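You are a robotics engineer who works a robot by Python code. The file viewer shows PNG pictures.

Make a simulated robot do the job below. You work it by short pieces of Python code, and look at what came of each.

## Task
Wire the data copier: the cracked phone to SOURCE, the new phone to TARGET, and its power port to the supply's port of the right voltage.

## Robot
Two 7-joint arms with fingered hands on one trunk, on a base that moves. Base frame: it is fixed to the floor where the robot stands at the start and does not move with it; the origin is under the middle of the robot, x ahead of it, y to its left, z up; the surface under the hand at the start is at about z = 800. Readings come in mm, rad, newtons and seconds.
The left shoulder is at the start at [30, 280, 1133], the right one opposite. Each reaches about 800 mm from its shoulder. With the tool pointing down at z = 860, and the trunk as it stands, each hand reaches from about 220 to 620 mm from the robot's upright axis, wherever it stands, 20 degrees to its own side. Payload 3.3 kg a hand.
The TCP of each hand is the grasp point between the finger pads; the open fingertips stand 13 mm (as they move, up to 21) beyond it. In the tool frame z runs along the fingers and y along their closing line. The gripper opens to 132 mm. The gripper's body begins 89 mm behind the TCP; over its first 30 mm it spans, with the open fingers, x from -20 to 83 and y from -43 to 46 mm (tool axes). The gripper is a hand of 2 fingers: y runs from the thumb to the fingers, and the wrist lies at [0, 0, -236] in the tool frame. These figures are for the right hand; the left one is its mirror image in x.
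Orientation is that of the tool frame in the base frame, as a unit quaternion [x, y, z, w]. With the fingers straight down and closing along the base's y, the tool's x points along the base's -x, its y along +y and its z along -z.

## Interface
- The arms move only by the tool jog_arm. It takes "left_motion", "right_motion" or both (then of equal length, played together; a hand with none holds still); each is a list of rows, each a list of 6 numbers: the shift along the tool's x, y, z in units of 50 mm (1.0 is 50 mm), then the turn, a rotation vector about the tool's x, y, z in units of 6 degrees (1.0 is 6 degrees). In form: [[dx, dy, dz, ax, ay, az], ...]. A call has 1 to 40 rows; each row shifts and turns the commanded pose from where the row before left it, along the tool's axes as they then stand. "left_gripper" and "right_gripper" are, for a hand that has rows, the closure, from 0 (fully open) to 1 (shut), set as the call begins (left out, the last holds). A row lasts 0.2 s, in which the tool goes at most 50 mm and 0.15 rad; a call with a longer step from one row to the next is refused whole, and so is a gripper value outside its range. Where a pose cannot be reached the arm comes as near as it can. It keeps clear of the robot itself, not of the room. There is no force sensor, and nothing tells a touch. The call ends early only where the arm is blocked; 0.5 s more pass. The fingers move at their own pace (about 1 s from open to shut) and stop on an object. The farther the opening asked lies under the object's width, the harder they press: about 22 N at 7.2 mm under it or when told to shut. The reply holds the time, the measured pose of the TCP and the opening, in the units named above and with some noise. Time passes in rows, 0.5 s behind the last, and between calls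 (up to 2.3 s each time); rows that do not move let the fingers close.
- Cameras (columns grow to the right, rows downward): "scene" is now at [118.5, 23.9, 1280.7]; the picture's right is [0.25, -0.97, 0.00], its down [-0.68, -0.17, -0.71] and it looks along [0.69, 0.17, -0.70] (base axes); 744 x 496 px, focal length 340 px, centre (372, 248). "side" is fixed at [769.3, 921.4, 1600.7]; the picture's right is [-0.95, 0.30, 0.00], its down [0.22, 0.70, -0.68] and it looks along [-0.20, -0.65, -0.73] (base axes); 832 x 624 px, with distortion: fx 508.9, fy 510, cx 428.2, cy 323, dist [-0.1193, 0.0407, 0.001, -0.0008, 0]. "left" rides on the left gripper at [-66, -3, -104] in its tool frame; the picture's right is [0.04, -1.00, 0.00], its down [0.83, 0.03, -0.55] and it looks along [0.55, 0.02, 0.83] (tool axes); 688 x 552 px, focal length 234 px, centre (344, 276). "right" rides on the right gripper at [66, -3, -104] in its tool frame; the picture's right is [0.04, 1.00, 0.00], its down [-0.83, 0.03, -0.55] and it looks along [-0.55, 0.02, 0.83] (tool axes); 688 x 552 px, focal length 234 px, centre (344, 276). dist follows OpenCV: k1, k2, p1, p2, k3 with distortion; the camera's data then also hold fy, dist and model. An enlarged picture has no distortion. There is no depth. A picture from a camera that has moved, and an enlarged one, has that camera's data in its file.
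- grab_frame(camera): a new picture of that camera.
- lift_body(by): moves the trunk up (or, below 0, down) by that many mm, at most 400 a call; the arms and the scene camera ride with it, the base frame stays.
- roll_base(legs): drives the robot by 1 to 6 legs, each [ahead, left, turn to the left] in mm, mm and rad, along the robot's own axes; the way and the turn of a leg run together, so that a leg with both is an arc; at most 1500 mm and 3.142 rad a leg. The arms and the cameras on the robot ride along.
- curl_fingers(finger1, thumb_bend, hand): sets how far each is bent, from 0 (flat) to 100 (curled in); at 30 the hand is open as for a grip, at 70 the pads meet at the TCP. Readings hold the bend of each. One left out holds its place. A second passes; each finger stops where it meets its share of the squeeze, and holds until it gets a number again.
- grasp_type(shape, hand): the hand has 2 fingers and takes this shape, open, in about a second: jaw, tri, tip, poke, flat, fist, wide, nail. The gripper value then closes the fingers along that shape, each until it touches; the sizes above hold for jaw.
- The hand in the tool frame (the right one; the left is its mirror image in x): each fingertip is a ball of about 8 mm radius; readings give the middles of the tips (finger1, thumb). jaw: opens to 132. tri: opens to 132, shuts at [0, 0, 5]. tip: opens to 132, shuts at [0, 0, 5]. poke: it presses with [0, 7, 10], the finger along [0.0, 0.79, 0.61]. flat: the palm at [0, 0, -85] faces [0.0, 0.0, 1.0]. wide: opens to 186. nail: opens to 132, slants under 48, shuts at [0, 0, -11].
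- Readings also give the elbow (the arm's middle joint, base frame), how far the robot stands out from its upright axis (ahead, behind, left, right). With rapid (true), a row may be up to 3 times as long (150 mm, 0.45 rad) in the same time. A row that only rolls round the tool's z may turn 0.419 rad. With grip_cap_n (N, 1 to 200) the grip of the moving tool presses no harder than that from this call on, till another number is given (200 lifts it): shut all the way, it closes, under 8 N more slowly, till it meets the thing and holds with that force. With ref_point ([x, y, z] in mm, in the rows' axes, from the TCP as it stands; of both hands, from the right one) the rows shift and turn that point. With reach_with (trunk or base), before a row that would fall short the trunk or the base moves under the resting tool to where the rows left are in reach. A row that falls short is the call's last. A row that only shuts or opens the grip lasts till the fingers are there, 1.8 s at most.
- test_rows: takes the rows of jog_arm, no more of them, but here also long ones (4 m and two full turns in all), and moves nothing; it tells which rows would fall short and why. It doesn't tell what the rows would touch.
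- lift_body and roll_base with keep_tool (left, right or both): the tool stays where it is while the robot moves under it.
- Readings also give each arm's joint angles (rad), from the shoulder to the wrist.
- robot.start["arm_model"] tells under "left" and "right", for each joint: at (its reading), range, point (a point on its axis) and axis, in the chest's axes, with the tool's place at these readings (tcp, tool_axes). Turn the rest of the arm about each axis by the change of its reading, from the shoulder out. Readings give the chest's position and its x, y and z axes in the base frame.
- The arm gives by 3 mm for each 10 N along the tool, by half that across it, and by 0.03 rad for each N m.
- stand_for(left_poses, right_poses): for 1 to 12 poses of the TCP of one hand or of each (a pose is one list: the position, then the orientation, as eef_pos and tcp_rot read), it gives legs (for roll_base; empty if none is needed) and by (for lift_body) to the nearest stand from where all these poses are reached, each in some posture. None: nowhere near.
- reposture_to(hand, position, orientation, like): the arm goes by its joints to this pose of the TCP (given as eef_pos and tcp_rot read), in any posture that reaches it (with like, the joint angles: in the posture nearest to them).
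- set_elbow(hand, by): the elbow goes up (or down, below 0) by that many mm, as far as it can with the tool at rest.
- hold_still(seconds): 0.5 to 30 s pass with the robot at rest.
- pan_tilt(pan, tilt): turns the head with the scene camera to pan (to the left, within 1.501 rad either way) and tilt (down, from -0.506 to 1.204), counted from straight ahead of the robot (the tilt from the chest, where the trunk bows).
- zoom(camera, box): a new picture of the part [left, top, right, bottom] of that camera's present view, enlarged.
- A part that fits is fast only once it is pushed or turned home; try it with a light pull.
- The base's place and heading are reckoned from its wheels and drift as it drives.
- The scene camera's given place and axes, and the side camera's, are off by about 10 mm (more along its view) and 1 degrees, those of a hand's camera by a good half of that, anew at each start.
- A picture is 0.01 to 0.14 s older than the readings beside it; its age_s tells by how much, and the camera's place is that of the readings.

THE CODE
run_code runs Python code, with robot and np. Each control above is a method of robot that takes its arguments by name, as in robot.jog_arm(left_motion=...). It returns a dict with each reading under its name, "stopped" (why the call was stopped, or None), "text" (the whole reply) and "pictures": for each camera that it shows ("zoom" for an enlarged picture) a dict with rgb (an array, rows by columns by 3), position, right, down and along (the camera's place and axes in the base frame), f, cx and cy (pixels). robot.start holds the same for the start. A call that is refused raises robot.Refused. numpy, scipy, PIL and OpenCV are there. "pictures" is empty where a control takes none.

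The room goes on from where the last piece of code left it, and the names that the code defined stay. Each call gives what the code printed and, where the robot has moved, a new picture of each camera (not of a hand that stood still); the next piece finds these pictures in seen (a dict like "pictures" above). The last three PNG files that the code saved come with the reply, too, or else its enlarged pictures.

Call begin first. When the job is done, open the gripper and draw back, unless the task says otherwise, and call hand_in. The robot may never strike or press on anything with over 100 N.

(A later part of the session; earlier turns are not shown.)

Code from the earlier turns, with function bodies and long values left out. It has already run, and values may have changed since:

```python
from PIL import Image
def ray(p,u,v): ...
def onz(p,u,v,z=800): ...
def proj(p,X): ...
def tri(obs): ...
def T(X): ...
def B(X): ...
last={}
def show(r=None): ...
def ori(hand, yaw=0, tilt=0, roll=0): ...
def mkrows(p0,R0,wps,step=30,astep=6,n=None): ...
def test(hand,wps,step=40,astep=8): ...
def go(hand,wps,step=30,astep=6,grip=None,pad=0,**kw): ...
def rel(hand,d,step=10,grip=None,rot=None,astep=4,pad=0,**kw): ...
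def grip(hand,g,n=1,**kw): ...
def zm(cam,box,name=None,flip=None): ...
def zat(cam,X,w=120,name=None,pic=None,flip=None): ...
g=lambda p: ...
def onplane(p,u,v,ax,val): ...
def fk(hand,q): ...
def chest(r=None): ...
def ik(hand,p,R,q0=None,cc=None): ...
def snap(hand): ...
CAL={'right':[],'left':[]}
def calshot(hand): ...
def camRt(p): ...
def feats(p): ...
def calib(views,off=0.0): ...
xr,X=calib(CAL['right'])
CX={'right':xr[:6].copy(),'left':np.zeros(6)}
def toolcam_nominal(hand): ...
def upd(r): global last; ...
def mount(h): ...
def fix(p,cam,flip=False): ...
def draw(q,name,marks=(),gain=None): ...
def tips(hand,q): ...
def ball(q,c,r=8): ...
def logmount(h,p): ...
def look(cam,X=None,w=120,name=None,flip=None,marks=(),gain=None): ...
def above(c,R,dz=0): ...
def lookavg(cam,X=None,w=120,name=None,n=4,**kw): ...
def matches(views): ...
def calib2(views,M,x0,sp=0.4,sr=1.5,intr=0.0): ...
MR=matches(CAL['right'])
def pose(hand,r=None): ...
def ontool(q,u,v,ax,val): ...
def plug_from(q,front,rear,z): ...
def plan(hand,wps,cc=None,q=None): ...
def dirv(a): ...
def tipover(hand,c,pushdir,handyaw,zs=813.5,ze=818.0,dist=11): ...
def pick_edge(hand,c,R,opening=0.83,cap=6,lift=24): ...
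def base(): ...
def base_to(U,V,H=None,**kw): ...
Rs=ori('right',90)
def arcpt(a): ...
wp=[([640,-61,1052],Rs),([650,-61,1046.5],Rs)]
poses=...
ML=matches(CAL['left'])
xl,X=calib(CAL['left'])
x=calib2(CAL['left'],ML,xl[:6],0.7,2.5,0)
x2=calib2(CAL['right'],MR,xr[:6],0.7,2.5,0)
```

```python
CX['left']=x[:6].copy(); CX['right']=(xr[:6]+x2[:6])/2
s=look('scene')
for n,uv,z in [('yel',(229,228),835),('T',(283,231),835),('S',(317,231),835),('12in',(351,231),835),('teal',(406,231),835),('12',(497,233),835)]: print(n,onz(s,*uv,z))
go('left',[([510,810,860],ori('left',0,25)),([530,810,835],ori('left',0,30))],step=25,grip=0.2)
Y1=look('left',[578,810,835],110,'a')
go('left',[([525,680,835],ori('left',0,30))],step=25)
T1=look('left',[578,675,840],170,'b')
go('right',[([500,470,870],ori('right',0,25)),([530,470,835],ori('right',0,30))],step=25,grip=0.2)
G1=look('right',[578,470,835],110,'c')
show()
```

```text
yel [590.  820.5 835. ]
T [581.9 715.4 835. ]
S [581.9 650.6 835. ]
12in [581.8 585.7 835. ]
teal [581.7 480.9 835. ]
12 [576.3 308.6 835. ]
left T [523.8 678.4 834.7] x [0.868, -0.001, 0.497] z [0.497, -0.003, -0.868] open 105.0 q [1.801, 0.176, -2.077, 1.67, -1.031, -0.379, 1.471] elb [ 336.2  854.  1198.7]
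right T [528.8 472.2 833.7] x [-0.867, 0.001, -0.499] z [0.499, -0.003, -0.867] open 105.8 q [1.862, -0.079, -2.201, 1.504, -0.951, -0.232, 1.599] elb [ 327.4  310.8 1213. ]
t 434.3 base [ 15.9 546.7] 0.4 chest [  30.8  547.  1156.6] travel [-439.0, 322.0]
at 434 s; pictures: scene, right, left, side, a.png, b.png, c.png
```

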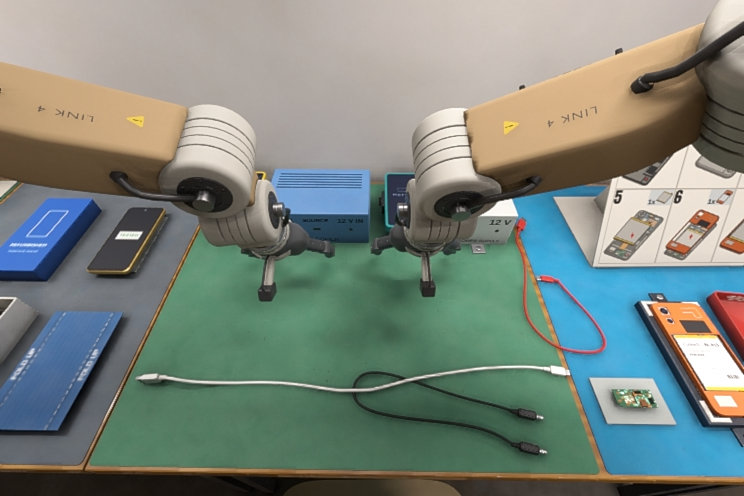

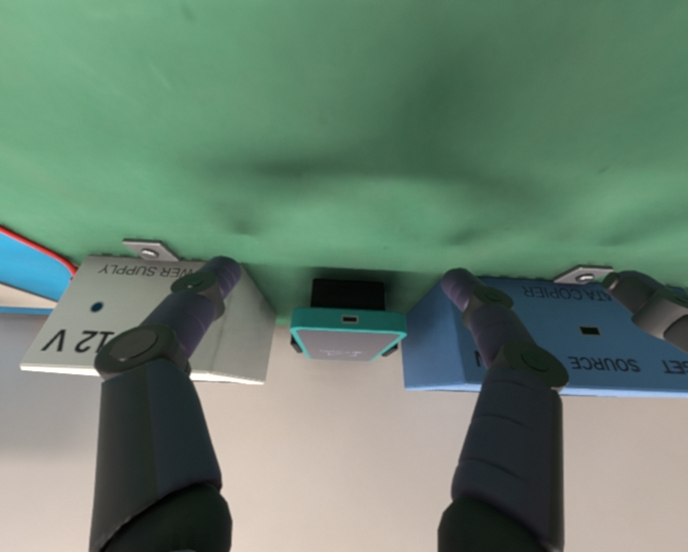

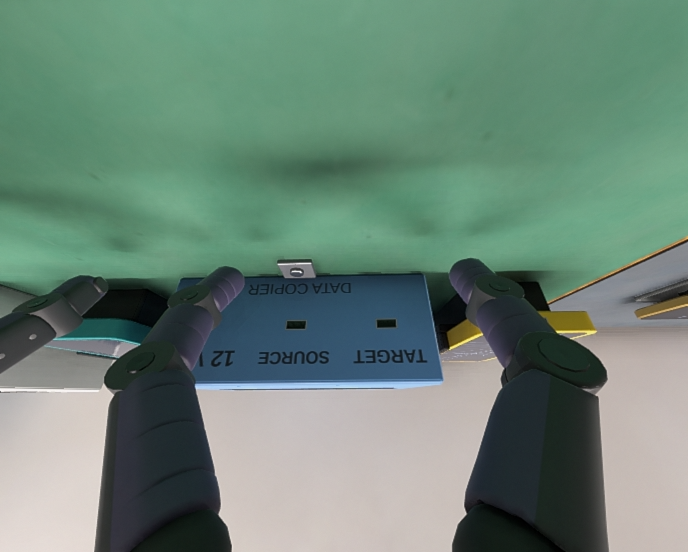

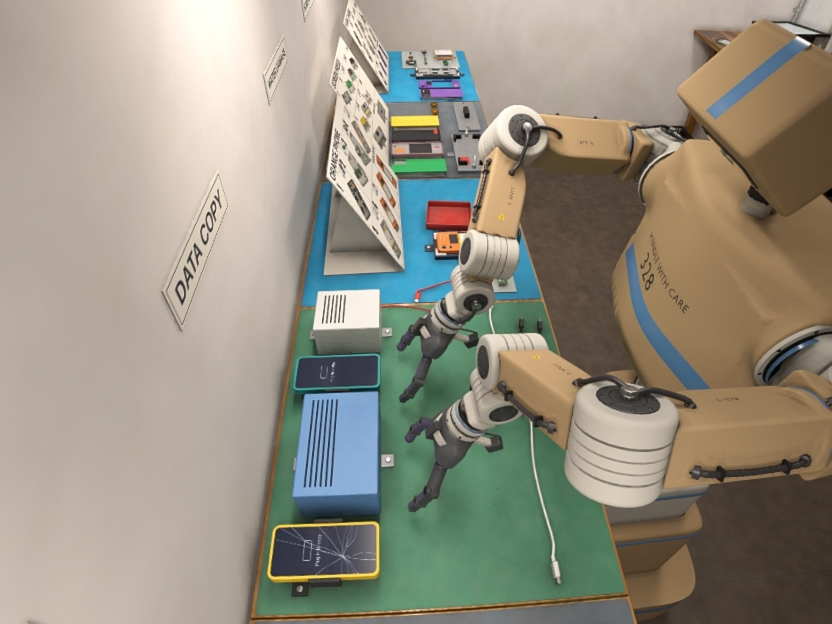

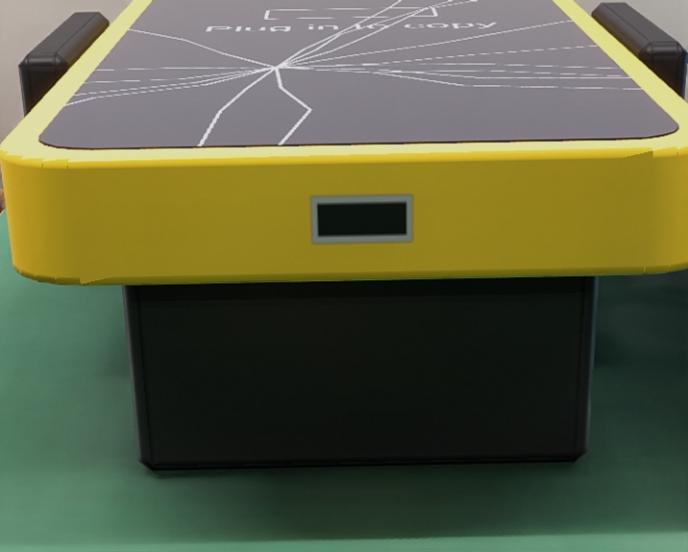

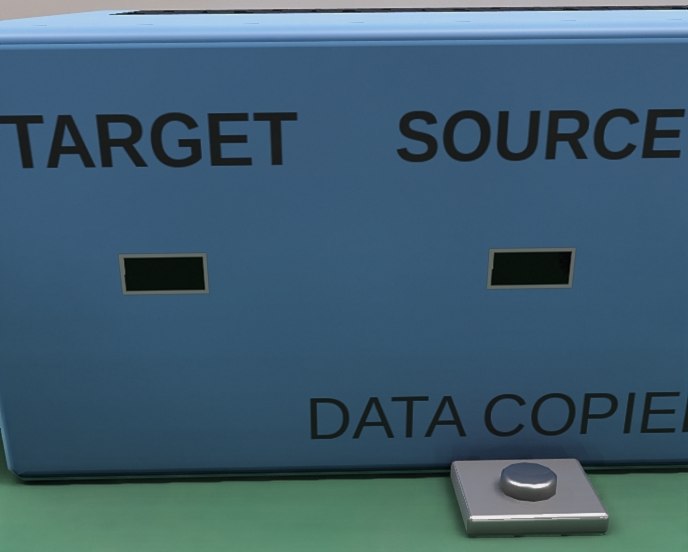

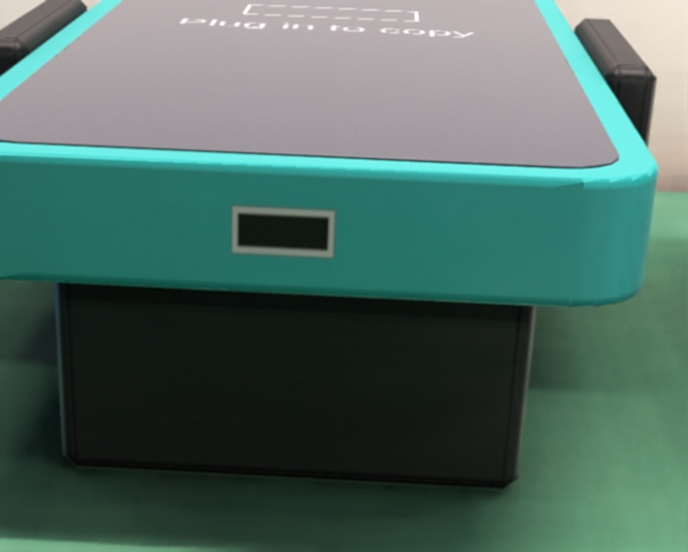

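```python
go('left',[([540,700,870],ori('left',-10,0))],step=25)
T2=look('left',[578,680,840],170,'a')
go('left',[([545,815,850],ori('left',0,0))],step=25)
Y2=look('left',[578,810,835],110,'b')
go('right',[([545,480,850],ori('right',0,0))],step=25)
G2=look('right',[578,480,835],110,'c')
```

```text
NOTE ["right hand out of reach, approached as far as the arm can: row 6 (row 6: the arm would meet the robot's body; short by 4.0 mm and 0.087 rad)"]
at 441 s; pictures: scene, right, left, side, a.png, b.png, c.png
```

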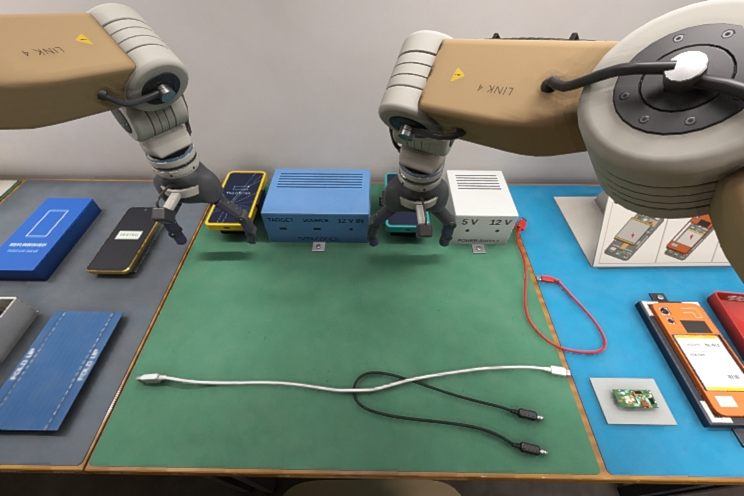

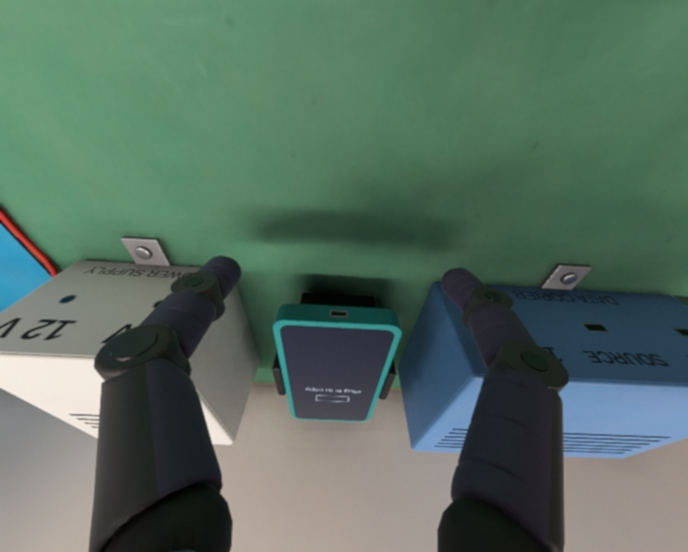

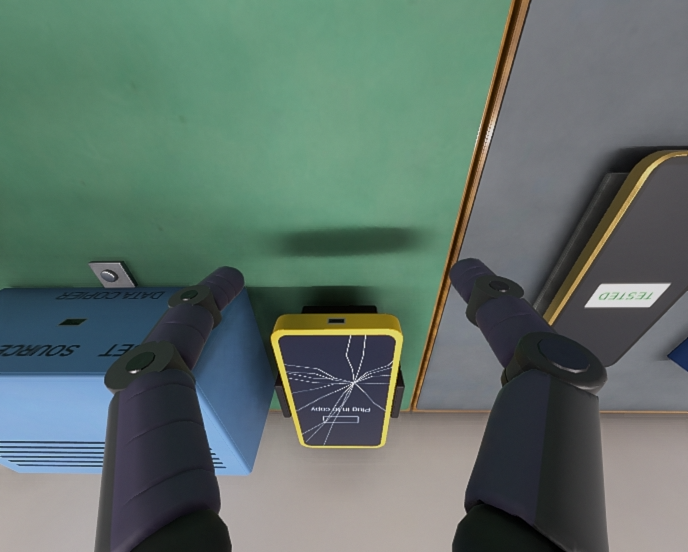

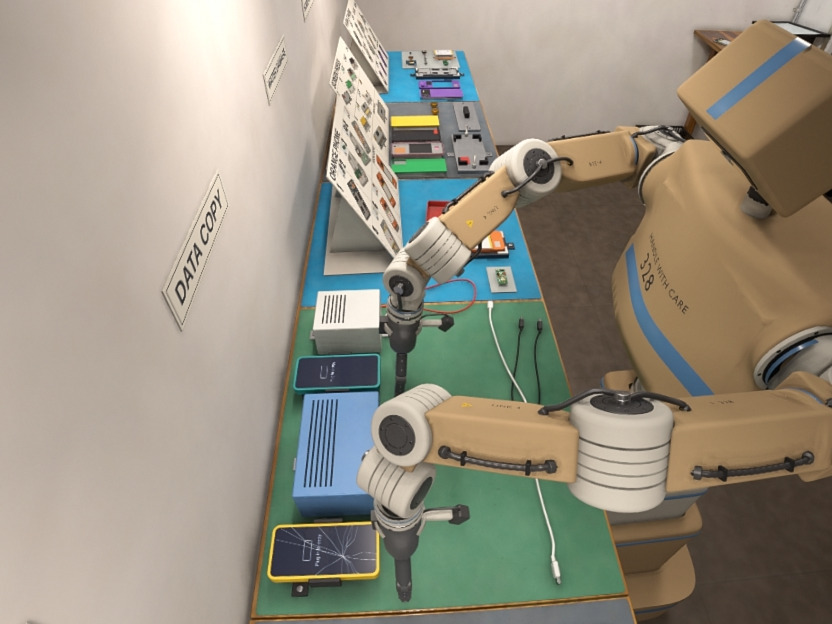

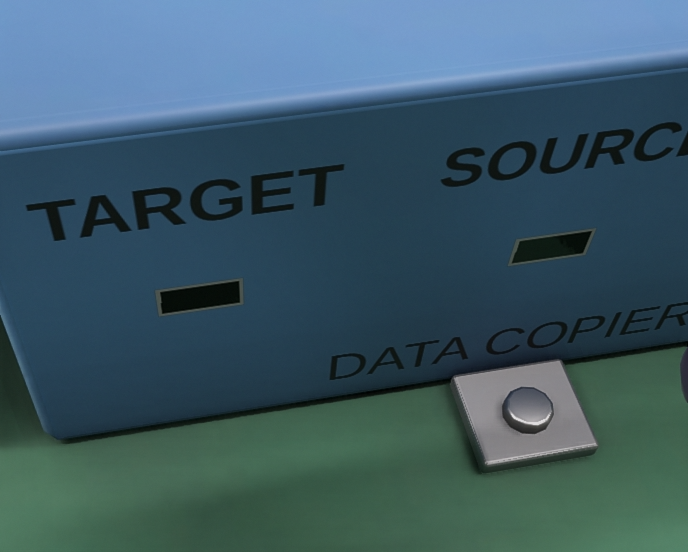

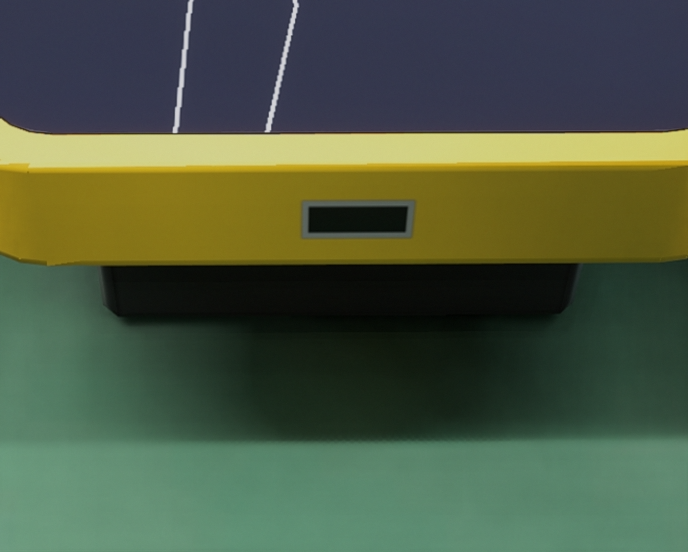

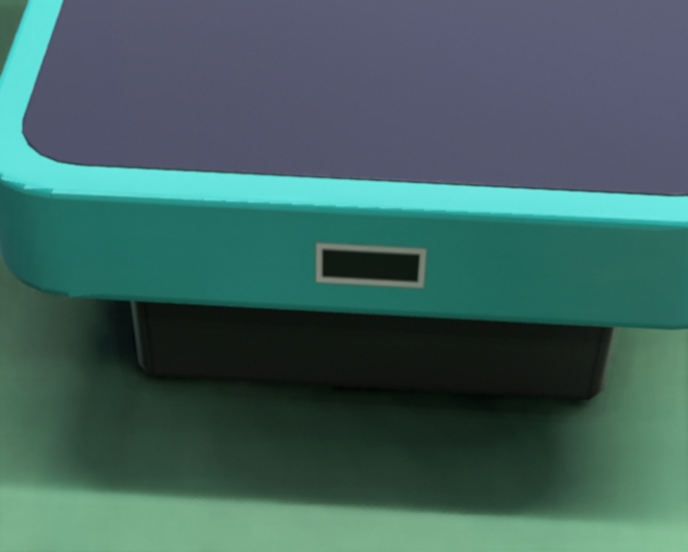

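```python
def onU(q,u,v,U):
    o,d=ray(q,u,v); return o+d*(U-o[0])/d[0]
P={}
for n,o in dict(Y=[(Y1,362,219),(Y2,358,219.5)],G=[(G1,283.5,232),(G2,371,265.5)],T=[(T1,164,274),(T2,200,297.5)],S=[(T1,531.5,268.5),(T2,552,247)]).items():
    X,e=tri(o); P[n]=X; print(n,np.round(X,1),np.round(e,2))
for n,q,cs in [('Y',Y1,[(317,204),(406,202.5),(406,234.5),(318,236)]),('Yout',Y1,[(310,195),(414,193.5),(413,242),(312,244)]),('G',G1,[(238,213),(329,216),(328,250),(238,247)]),('T',T1,[(123,258),(204,257),(205,290),(125,291)]),('Tout',T1,[(119,254),(207,253),(209,293),(122,294)])]:
    c=np.array([onU(q,*a,P[n[0]][0]) for a in cs]); print(n,'w',np.round([c[0,1]-c[1,1],c[3,1]-c[2,1]],2).tolist(),'h',np.round([c[0,2]-c[3,2],c[1,2]-c[2,2]],2).tolist())
print('copier top',onU(T1,344,42,P['T'][0]),'bottom',onU(T1,250,472,P['T'][0]))
print('phone top',onU(Y1,362,160,P['Y'][0]),onU(Y1,362,280,P['Y'][0]))
# face directions
print(onz(Y2,40,133,842),onz(Y2,650,130,842)); print(onz(G2,70,163,842),onz(G2,680,195,842)); print(onz(T2,70,440,802),onz(T2,680,343,802))
```

```text
Y [580.2 808.3 840.6] [0.4 0.4]
G [572.7 476.9 841.2] [0.3 0.3]
T [577.3 705.2 841.2] [0.1 0.1]
S [576.  643.1 841.1] [0.1 0.1]
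Y w [9.58, 9.56] h [3.51, 3.51]
Yout w [11.16, 11.0] h [5.37, 5.32]
G w [9.53, 9.53] h [3.66, 3.66]
T w [13.45, 13.49] h [5.64, 5.66]
Tout w [14.58, 14.69] h [6.83, 6.86]
copier top [577.3 674.8 876.6] bottom [577.3 692.8 803.3]
phone top [580.2 807.8 847. ] [580.2 808.  833.8]
[591.5 839.9 842. ] [590.4 778.6 842. ]
[585.9 509.  842. ] [584.6 445.8 842. ]
[579.1 733.2 802. ] [576.1 603.2 802. ]
at 441 s; pictures: none, as the robot has not moved
```

```python
go('left',[([430,800,950],ori('left',0,0))],step=30)
go('right',[([420,400,950],ori('right',0,0))],step=30)
upd(robot.grasp_type(shape='nail',hand='right'))
ims=[]
for g in (0.7,0.8,0.85,0.9,1.0):
    grip('right',g,n=4,grip_cap_n=5)
    print(g,last['right_opening'],last['right_fingertips'],last['right_bend'])
    if g in (0.8,0.9,1.0):
        q=look('scene',pose('right')[0],110); ims.append(q['rgb'])
Image.fromarray(np.vstack(ims)).save('a.png')
grip('right',0.85,n=4)
look('side',pose('right')[0],80,'b')
look('right',pose('right')[0],220,'c');
```

```text
0.7 40.2 [[-0.3, 28.2, -11.2], [-0.1, -28.1, -11.3]] [62.0, 46.0]
0.8 26.6 [[-0.3, 21.2, -10.4], [-0.3, -21.7, -10.7]] [67.0, 51.0]
0.85 19.8 [[0.9, 17.5, -11.4], [-0.9, -17.9, -11.4]] [70.0, 54.0]
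0.9 12.5 [[-0.3, 14.1, -11.0], [0.5, -15.1, -11.2]] [71.0, 56.0]
1.0 0.0 [[-0.1, 5.0, -11.0], [0.3, -6.7, -12.4]] [76.0, 87.0]
at 458 s; pictures: scene, right, left, side, a.png, b.png, c.png
```

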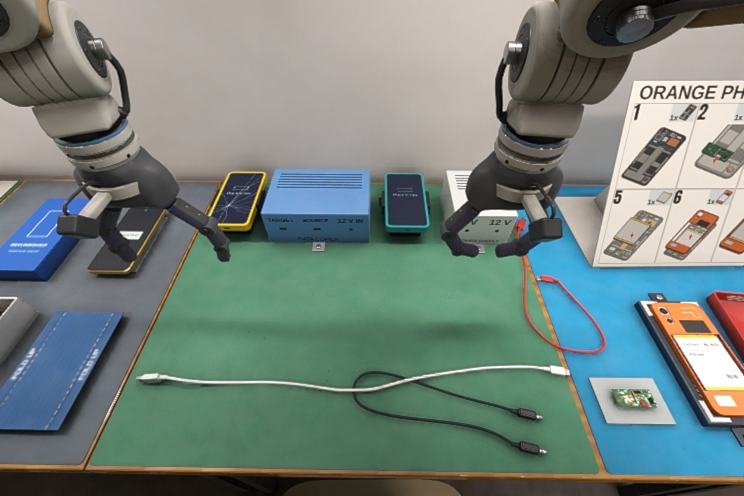

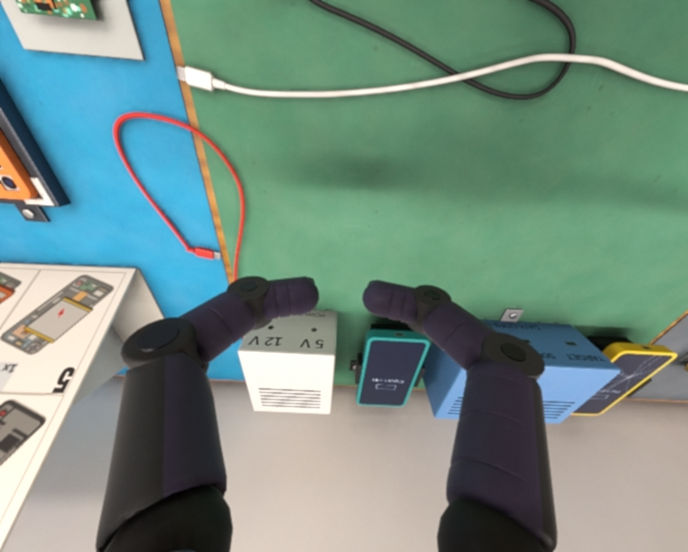

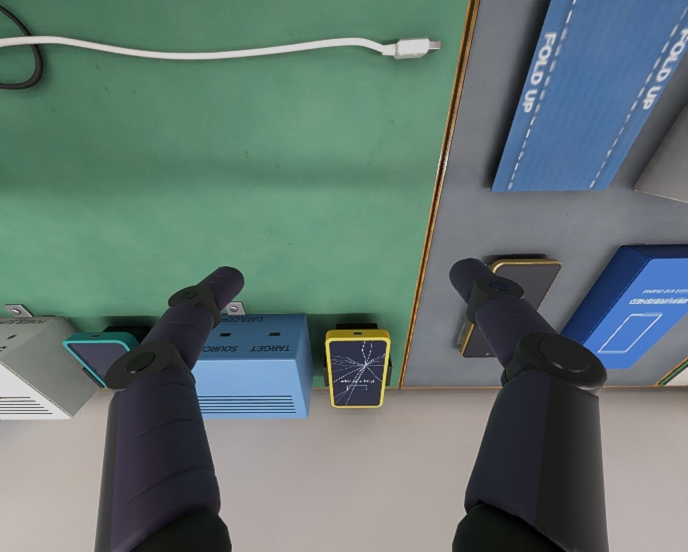

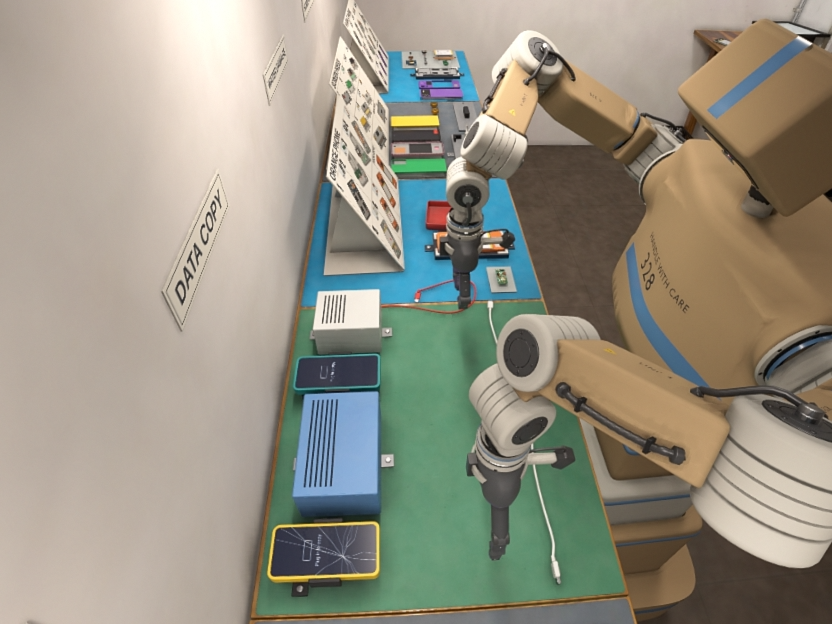

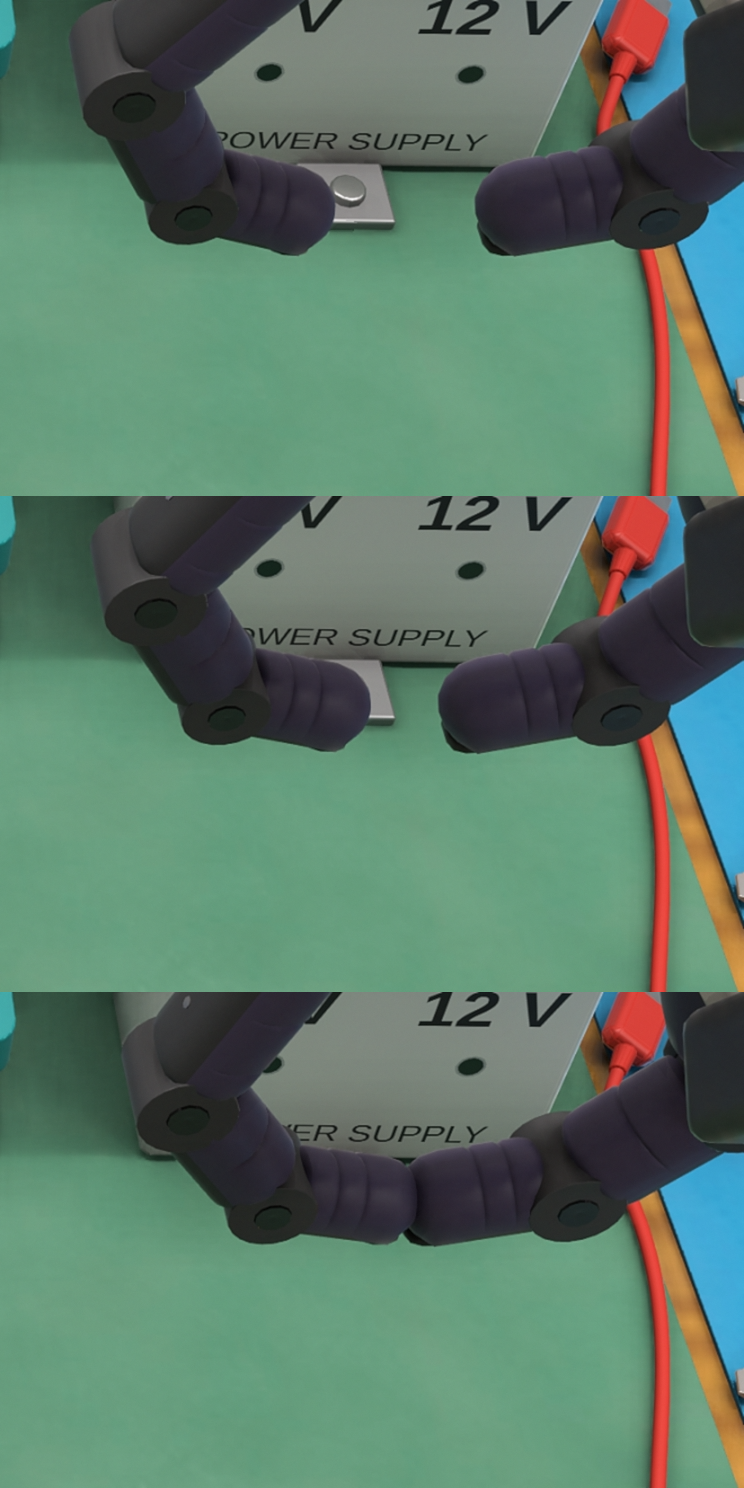

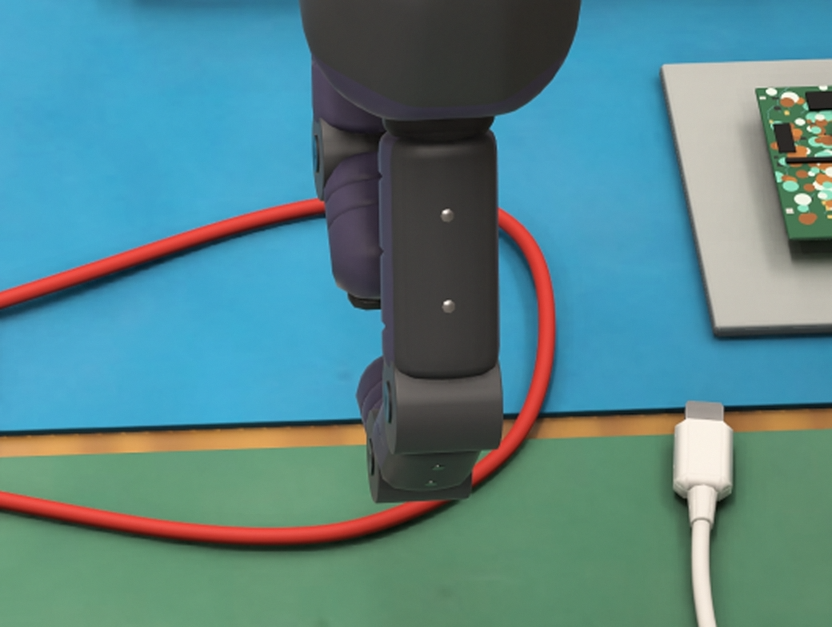

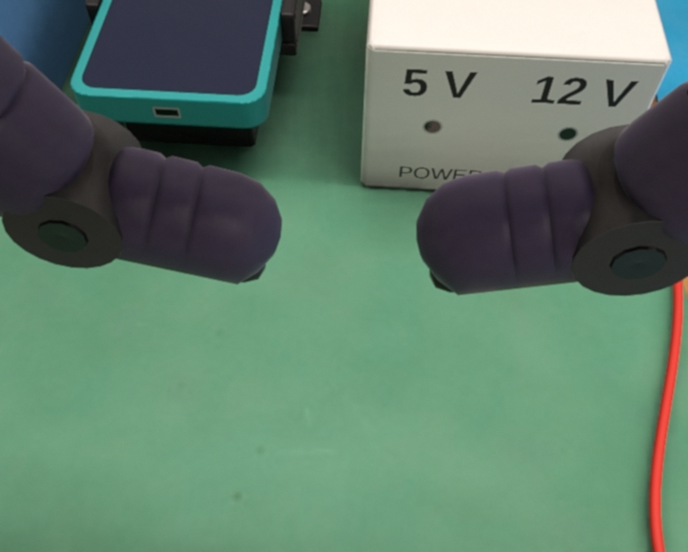

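```python
s=look('scene'); c=onz(s,557,371,806); print(c, onz(s,567,373,806),onz(s,548,369,806))
plan('right',[([c[0],c[1],850],ori('right',-90)),([c[0],c[1],805],ori('right',-98))])
go('right',[([360,330,900],ori('right',-45)),([c[0],c[1]+5,845],ori('right',-88))],step=30,astep=8,grip=0.8)
show()
A=look('right',c,150,'a')
```

```text
[322.7 275.6 806. ] [319.7 262.  806. ] [325.7 287.7 806. ]
[322.7 275.6 850. ] 7.3 [1.73, 0.79, -1.74, 2.22, -1.44, 0.03, 2.97] elb [ 270.   78. 1179.] wr [ 329.  269. 1085.]
[322.7 275.6 805. ] 13.9 [1.5, 0.82, -1.66, 2.12, -1.44, -0.11, 2.97] elb [ 266.   73. 1132.] wr [ 333.  261. 1038.]
left T [428.6 796.8 949.7] x [1.0, 0.0, 0.001] z [0.001, 0.008, -1.0] open 105.0 q [2.203, 0.485, -2.105, 1.754, -1.253, 0.463, 1.203] elb [ 276.8  941.2 1293.9]
right T [324.  278.9 845. ] x [-0.042, 0.999, -0.001] z [-0.006, -0.001, -1.0] open 24.5 q [1.717, 0.761, -1.728, 2.255, -1.459, 0.014, 3.019] elb [ 275.1   84.1 1176.7]
t 461.3 base [ 15.9 546.7] 0.4 chest [  31.   545.4 1156.4] travel [-439.0, 322.0]
at 461 s; pictures: scene, right, side, a.png
```

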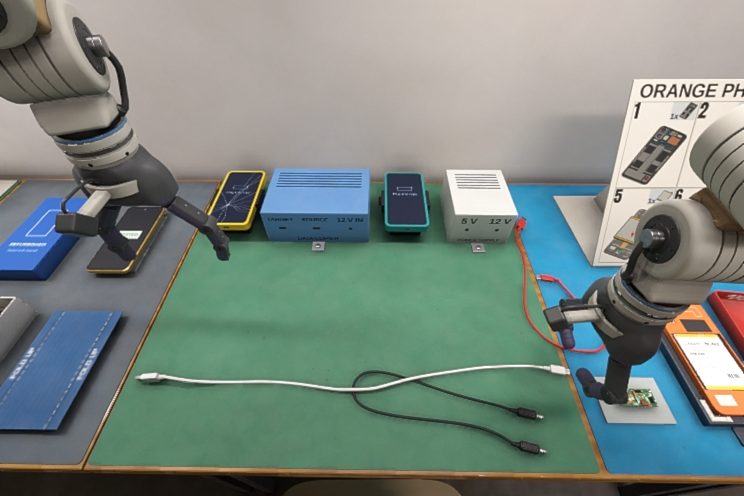

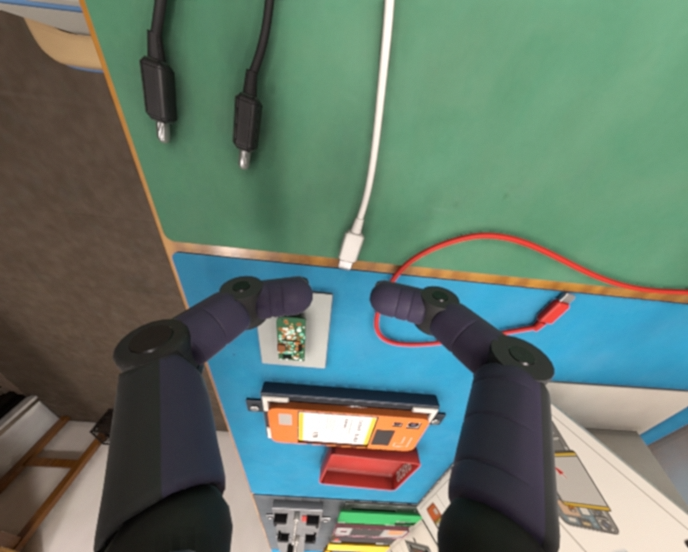

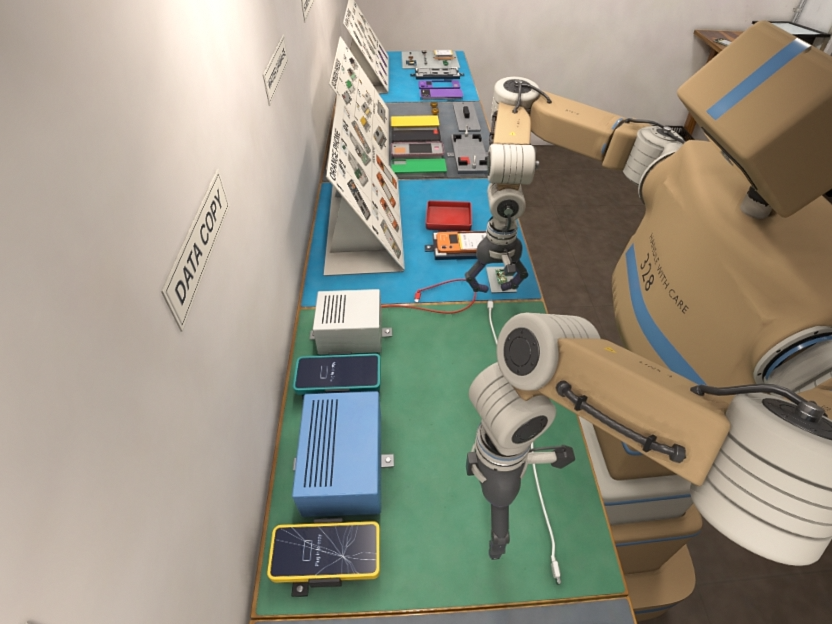

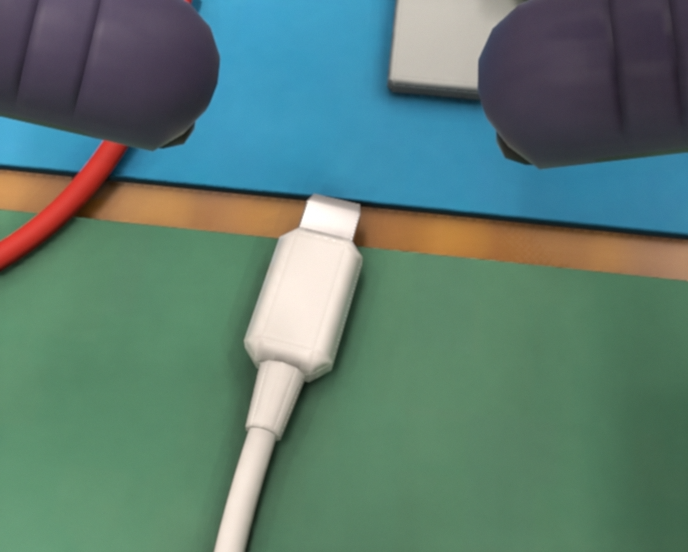

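```python
c,yw=plug_from(A,(321,237),(288,352),808.5)
base_to(5,500,-20,keep_tool='right')
go('right',[([c[0],c[1],825],ori('right',yw))],step=15,grip=0.83)
show()
A=look('right',c,150,'a')
```

```text
front [326.4 270.9 808.5] rear [329.2 289.  808.5] len 18.3 yaw -98.6
NOTE ['cut short: leg 1']
base [ 20.4 542.4   0.1]
NOTE ['right hand out of reach, approached as far as the arm can: row 1 (row 1: joint 5, 7 at its end (1 is at the shoulder); short by 9.0 mm and 0.087 rad)']
left T [427.9 796.1 948.5] x [1.0, 0.0, 0.001] z [0.001, 0.008, -1.0] open 105.0 q [2.203, 0.485, -2.105, 1.754, -1.253, 0.463, 1.203] elb [ 274.   940.3 1294.3]
right T [324.8 278.8 843.4] x [-0.042, 0.999, -0.001] z [-0.006, -0.001, -1.0] open 23.9 q [1.714, 0.75, -1.728, 2.244, -1.457, 0.01, 3.019] elb [ 278.1   87.  1175. ]
t 462.8 base [ 20.4 542.4] 0.06 chest [  28.8  543.9 1154.2] travel [-437.0, 324.0]
at 463 s; pictures: scene, side, a.png
```

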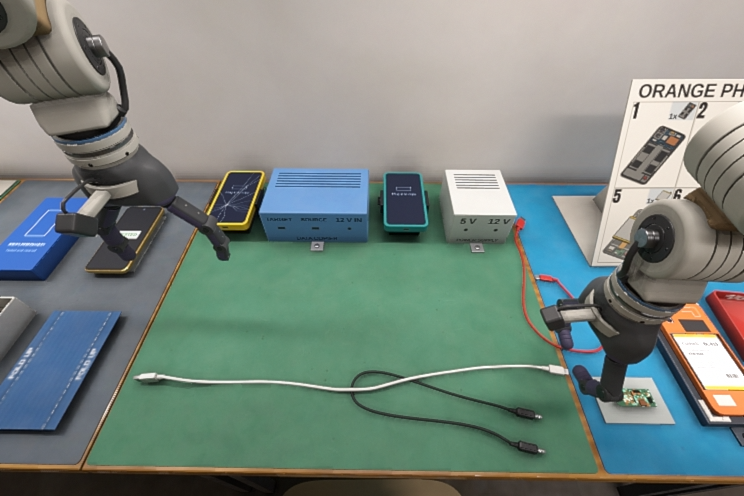

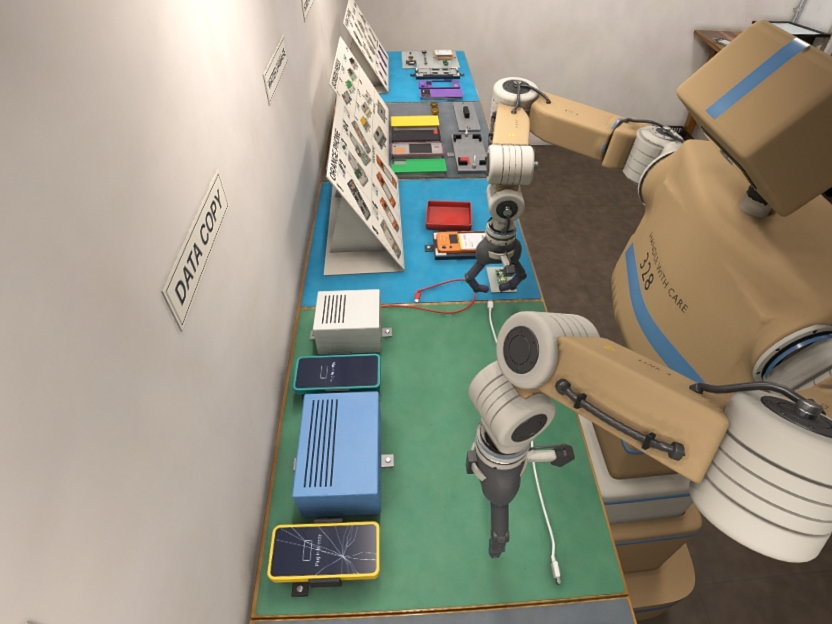

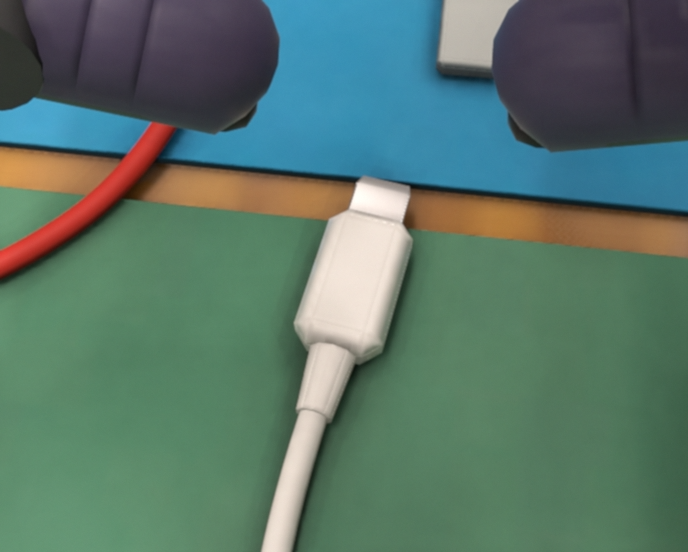

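```python
go('right',[([380,300,920],ori('right',-55))],step=25,astep=8)
base_to(-10,510,-20)
plan('right',[([c[0],c[1],850],ori('right',yw)),([c[0],c[1],800],ori('right',yw))])
go('right',[([c[0],c[1],880],ori('right',yw+10)),([c[0],c[1],830],ori('right',yw))],step=25,grip=0.83)
show()
A=look('right',c,150,'a')
```

```text
base [-13.7 513.2 -20.1]
[327.8 279.9 850. ] 0.0 [1.84, 0.07, -1.97, 1.52, -1.2, 0.25, 2.82] elb [ 188.  144. 1217.] wr [ 328.  280. 1086.]
[327.8 279.9 800. ] 0.0 [1.74, 0.05, -2.03, 1.47, -1.13, 0.17, 2.8] elb [ 195.  148. 1184.] wr [ 328.  280. 1036.]
left T [459.6 608.4 949.1] x [0.939, -0.343, -0.0] z [0.002, 0.008, -1.0] open 105.0 q [2.194, 0.487, -2.107, 1.758, -1.248, 0.454, 1.206] elb [ 366.2  793.2 1294.3]
right T [329.9 278.8 829.6] x [0.151, 0.989, -0.002] z [0.003, -0.003, -1.0] open 21.3 q [1.799, 0.08, -1.976, 1.532, -1.189, 0.199, 2.824] elb [ 190.4  143.3 1202.8]
t 469.3 base [-13.6 513.3] -20.0 chest [  -0.7  509.1 1159.3] travel [-442.0, 319.0]
at 469 s; pictures: scene, right, left, side, a.png
```

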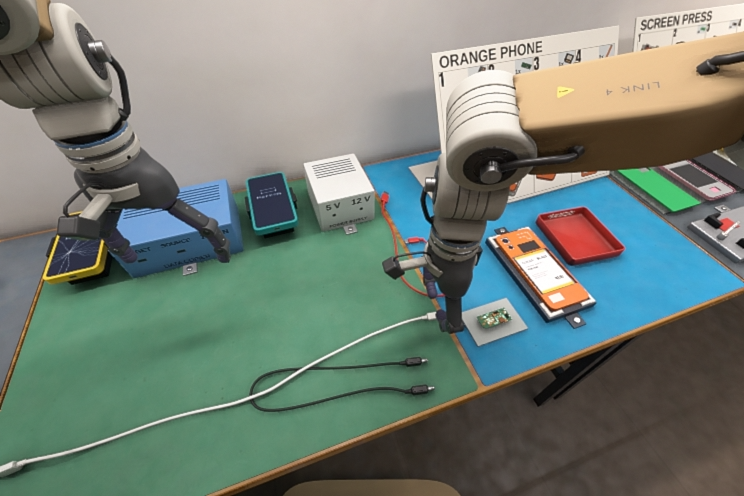

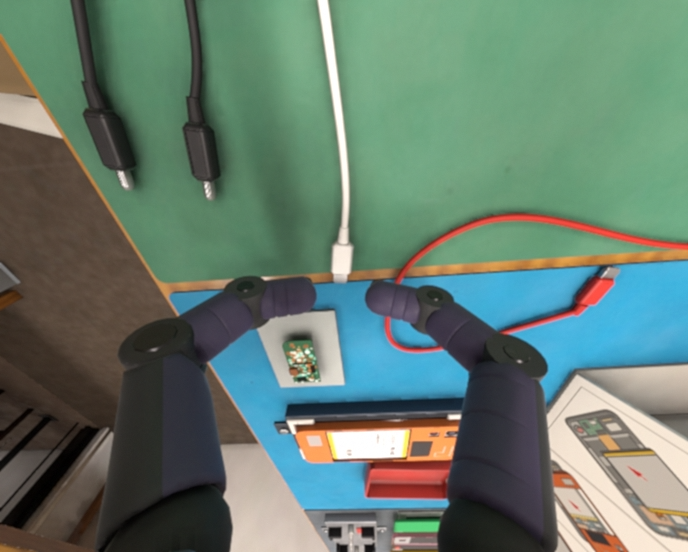

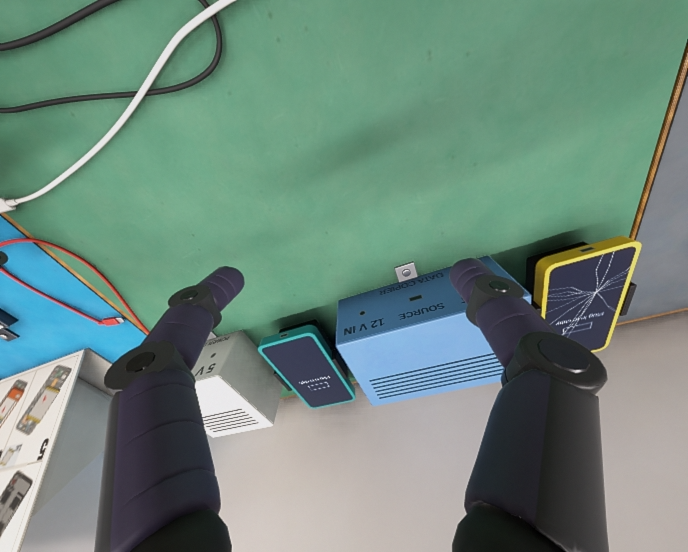

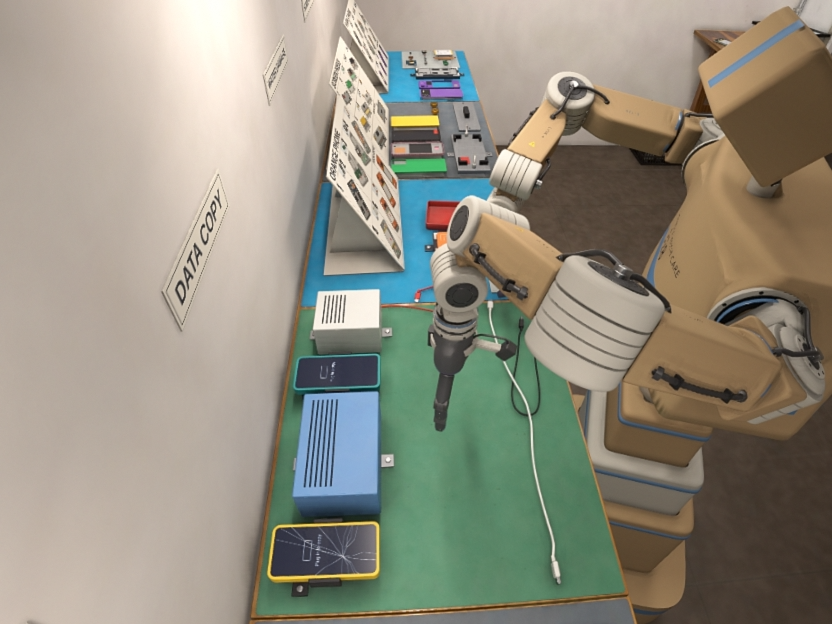

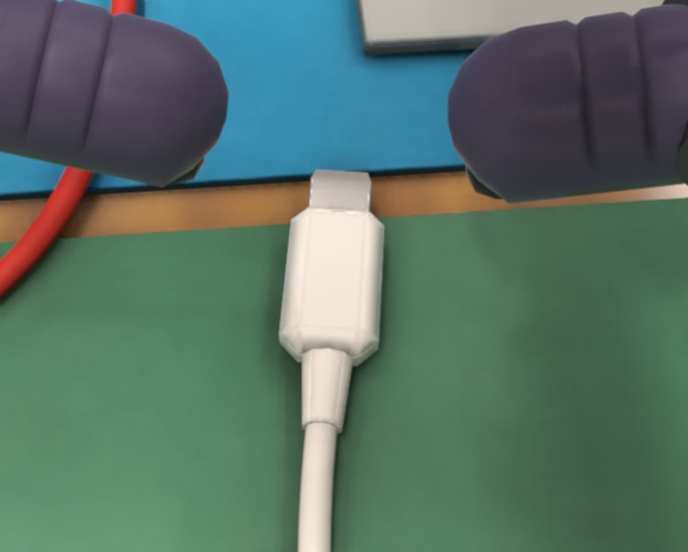

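```python
c,yw=plug_from(A,(337,212),(328,333),808.7)
print(onz(A,284,280,806)-onz(A,382,285,806))
def nail_pick(hand,g,R,zt=800.0,opening=0.83,cap=5,lift=24):
    g=np.array([g[0],g[1],zt])
    go(hand,[(g+[0,0,14],R)],step=15,grip=opening)
    p,_=pose(hand)
    go(hand,[(g+[0,0,4],R),(g,R)],step=4)
    print('down',pose(hand)[0],last[hand+'_fingertips'])
    look(hand,g+[0,0,8],150,'a')
    grip(hand,1.0,n=6,grip_cap_n=cap)
    print('shut',pose(hand)[0],last[hand+'_opening'],last[hand+'_fingertips'])
    look(hand,g+[0,0,8],150,'b')
    rel(hand,[0,0,lift],step=6)
    q=look(hand,pose(hand)[0]+[0,0,8],150,'c');print(last[hand+'_opening'],last[hand+'_fingertips'])
    return q
q=nail_pick('right',c-2.5*dirv(yw),ori('right',yw))
```

```text
front [327.6 270.3 808.7] rear [330.7 287.9 808.7] len 17.9 yaw -100.0
[12.6 -2.   0. ]
down [328.6 281.7 799. ] [[0.3, 19.1, -11.3], [-0.3, -19.8, -12.0]]
shut [329.7 282.  799.7] 8.0 [[0.2, 9.8, -12.6], [-0.1, -12.9, -12.1]]
4.9 [[-0.7, 9.8, -11.6], [0.3, -12.3, -11.0]]
at 475 s; pictures: scene, right, side, a.png, b.png, c.png
```

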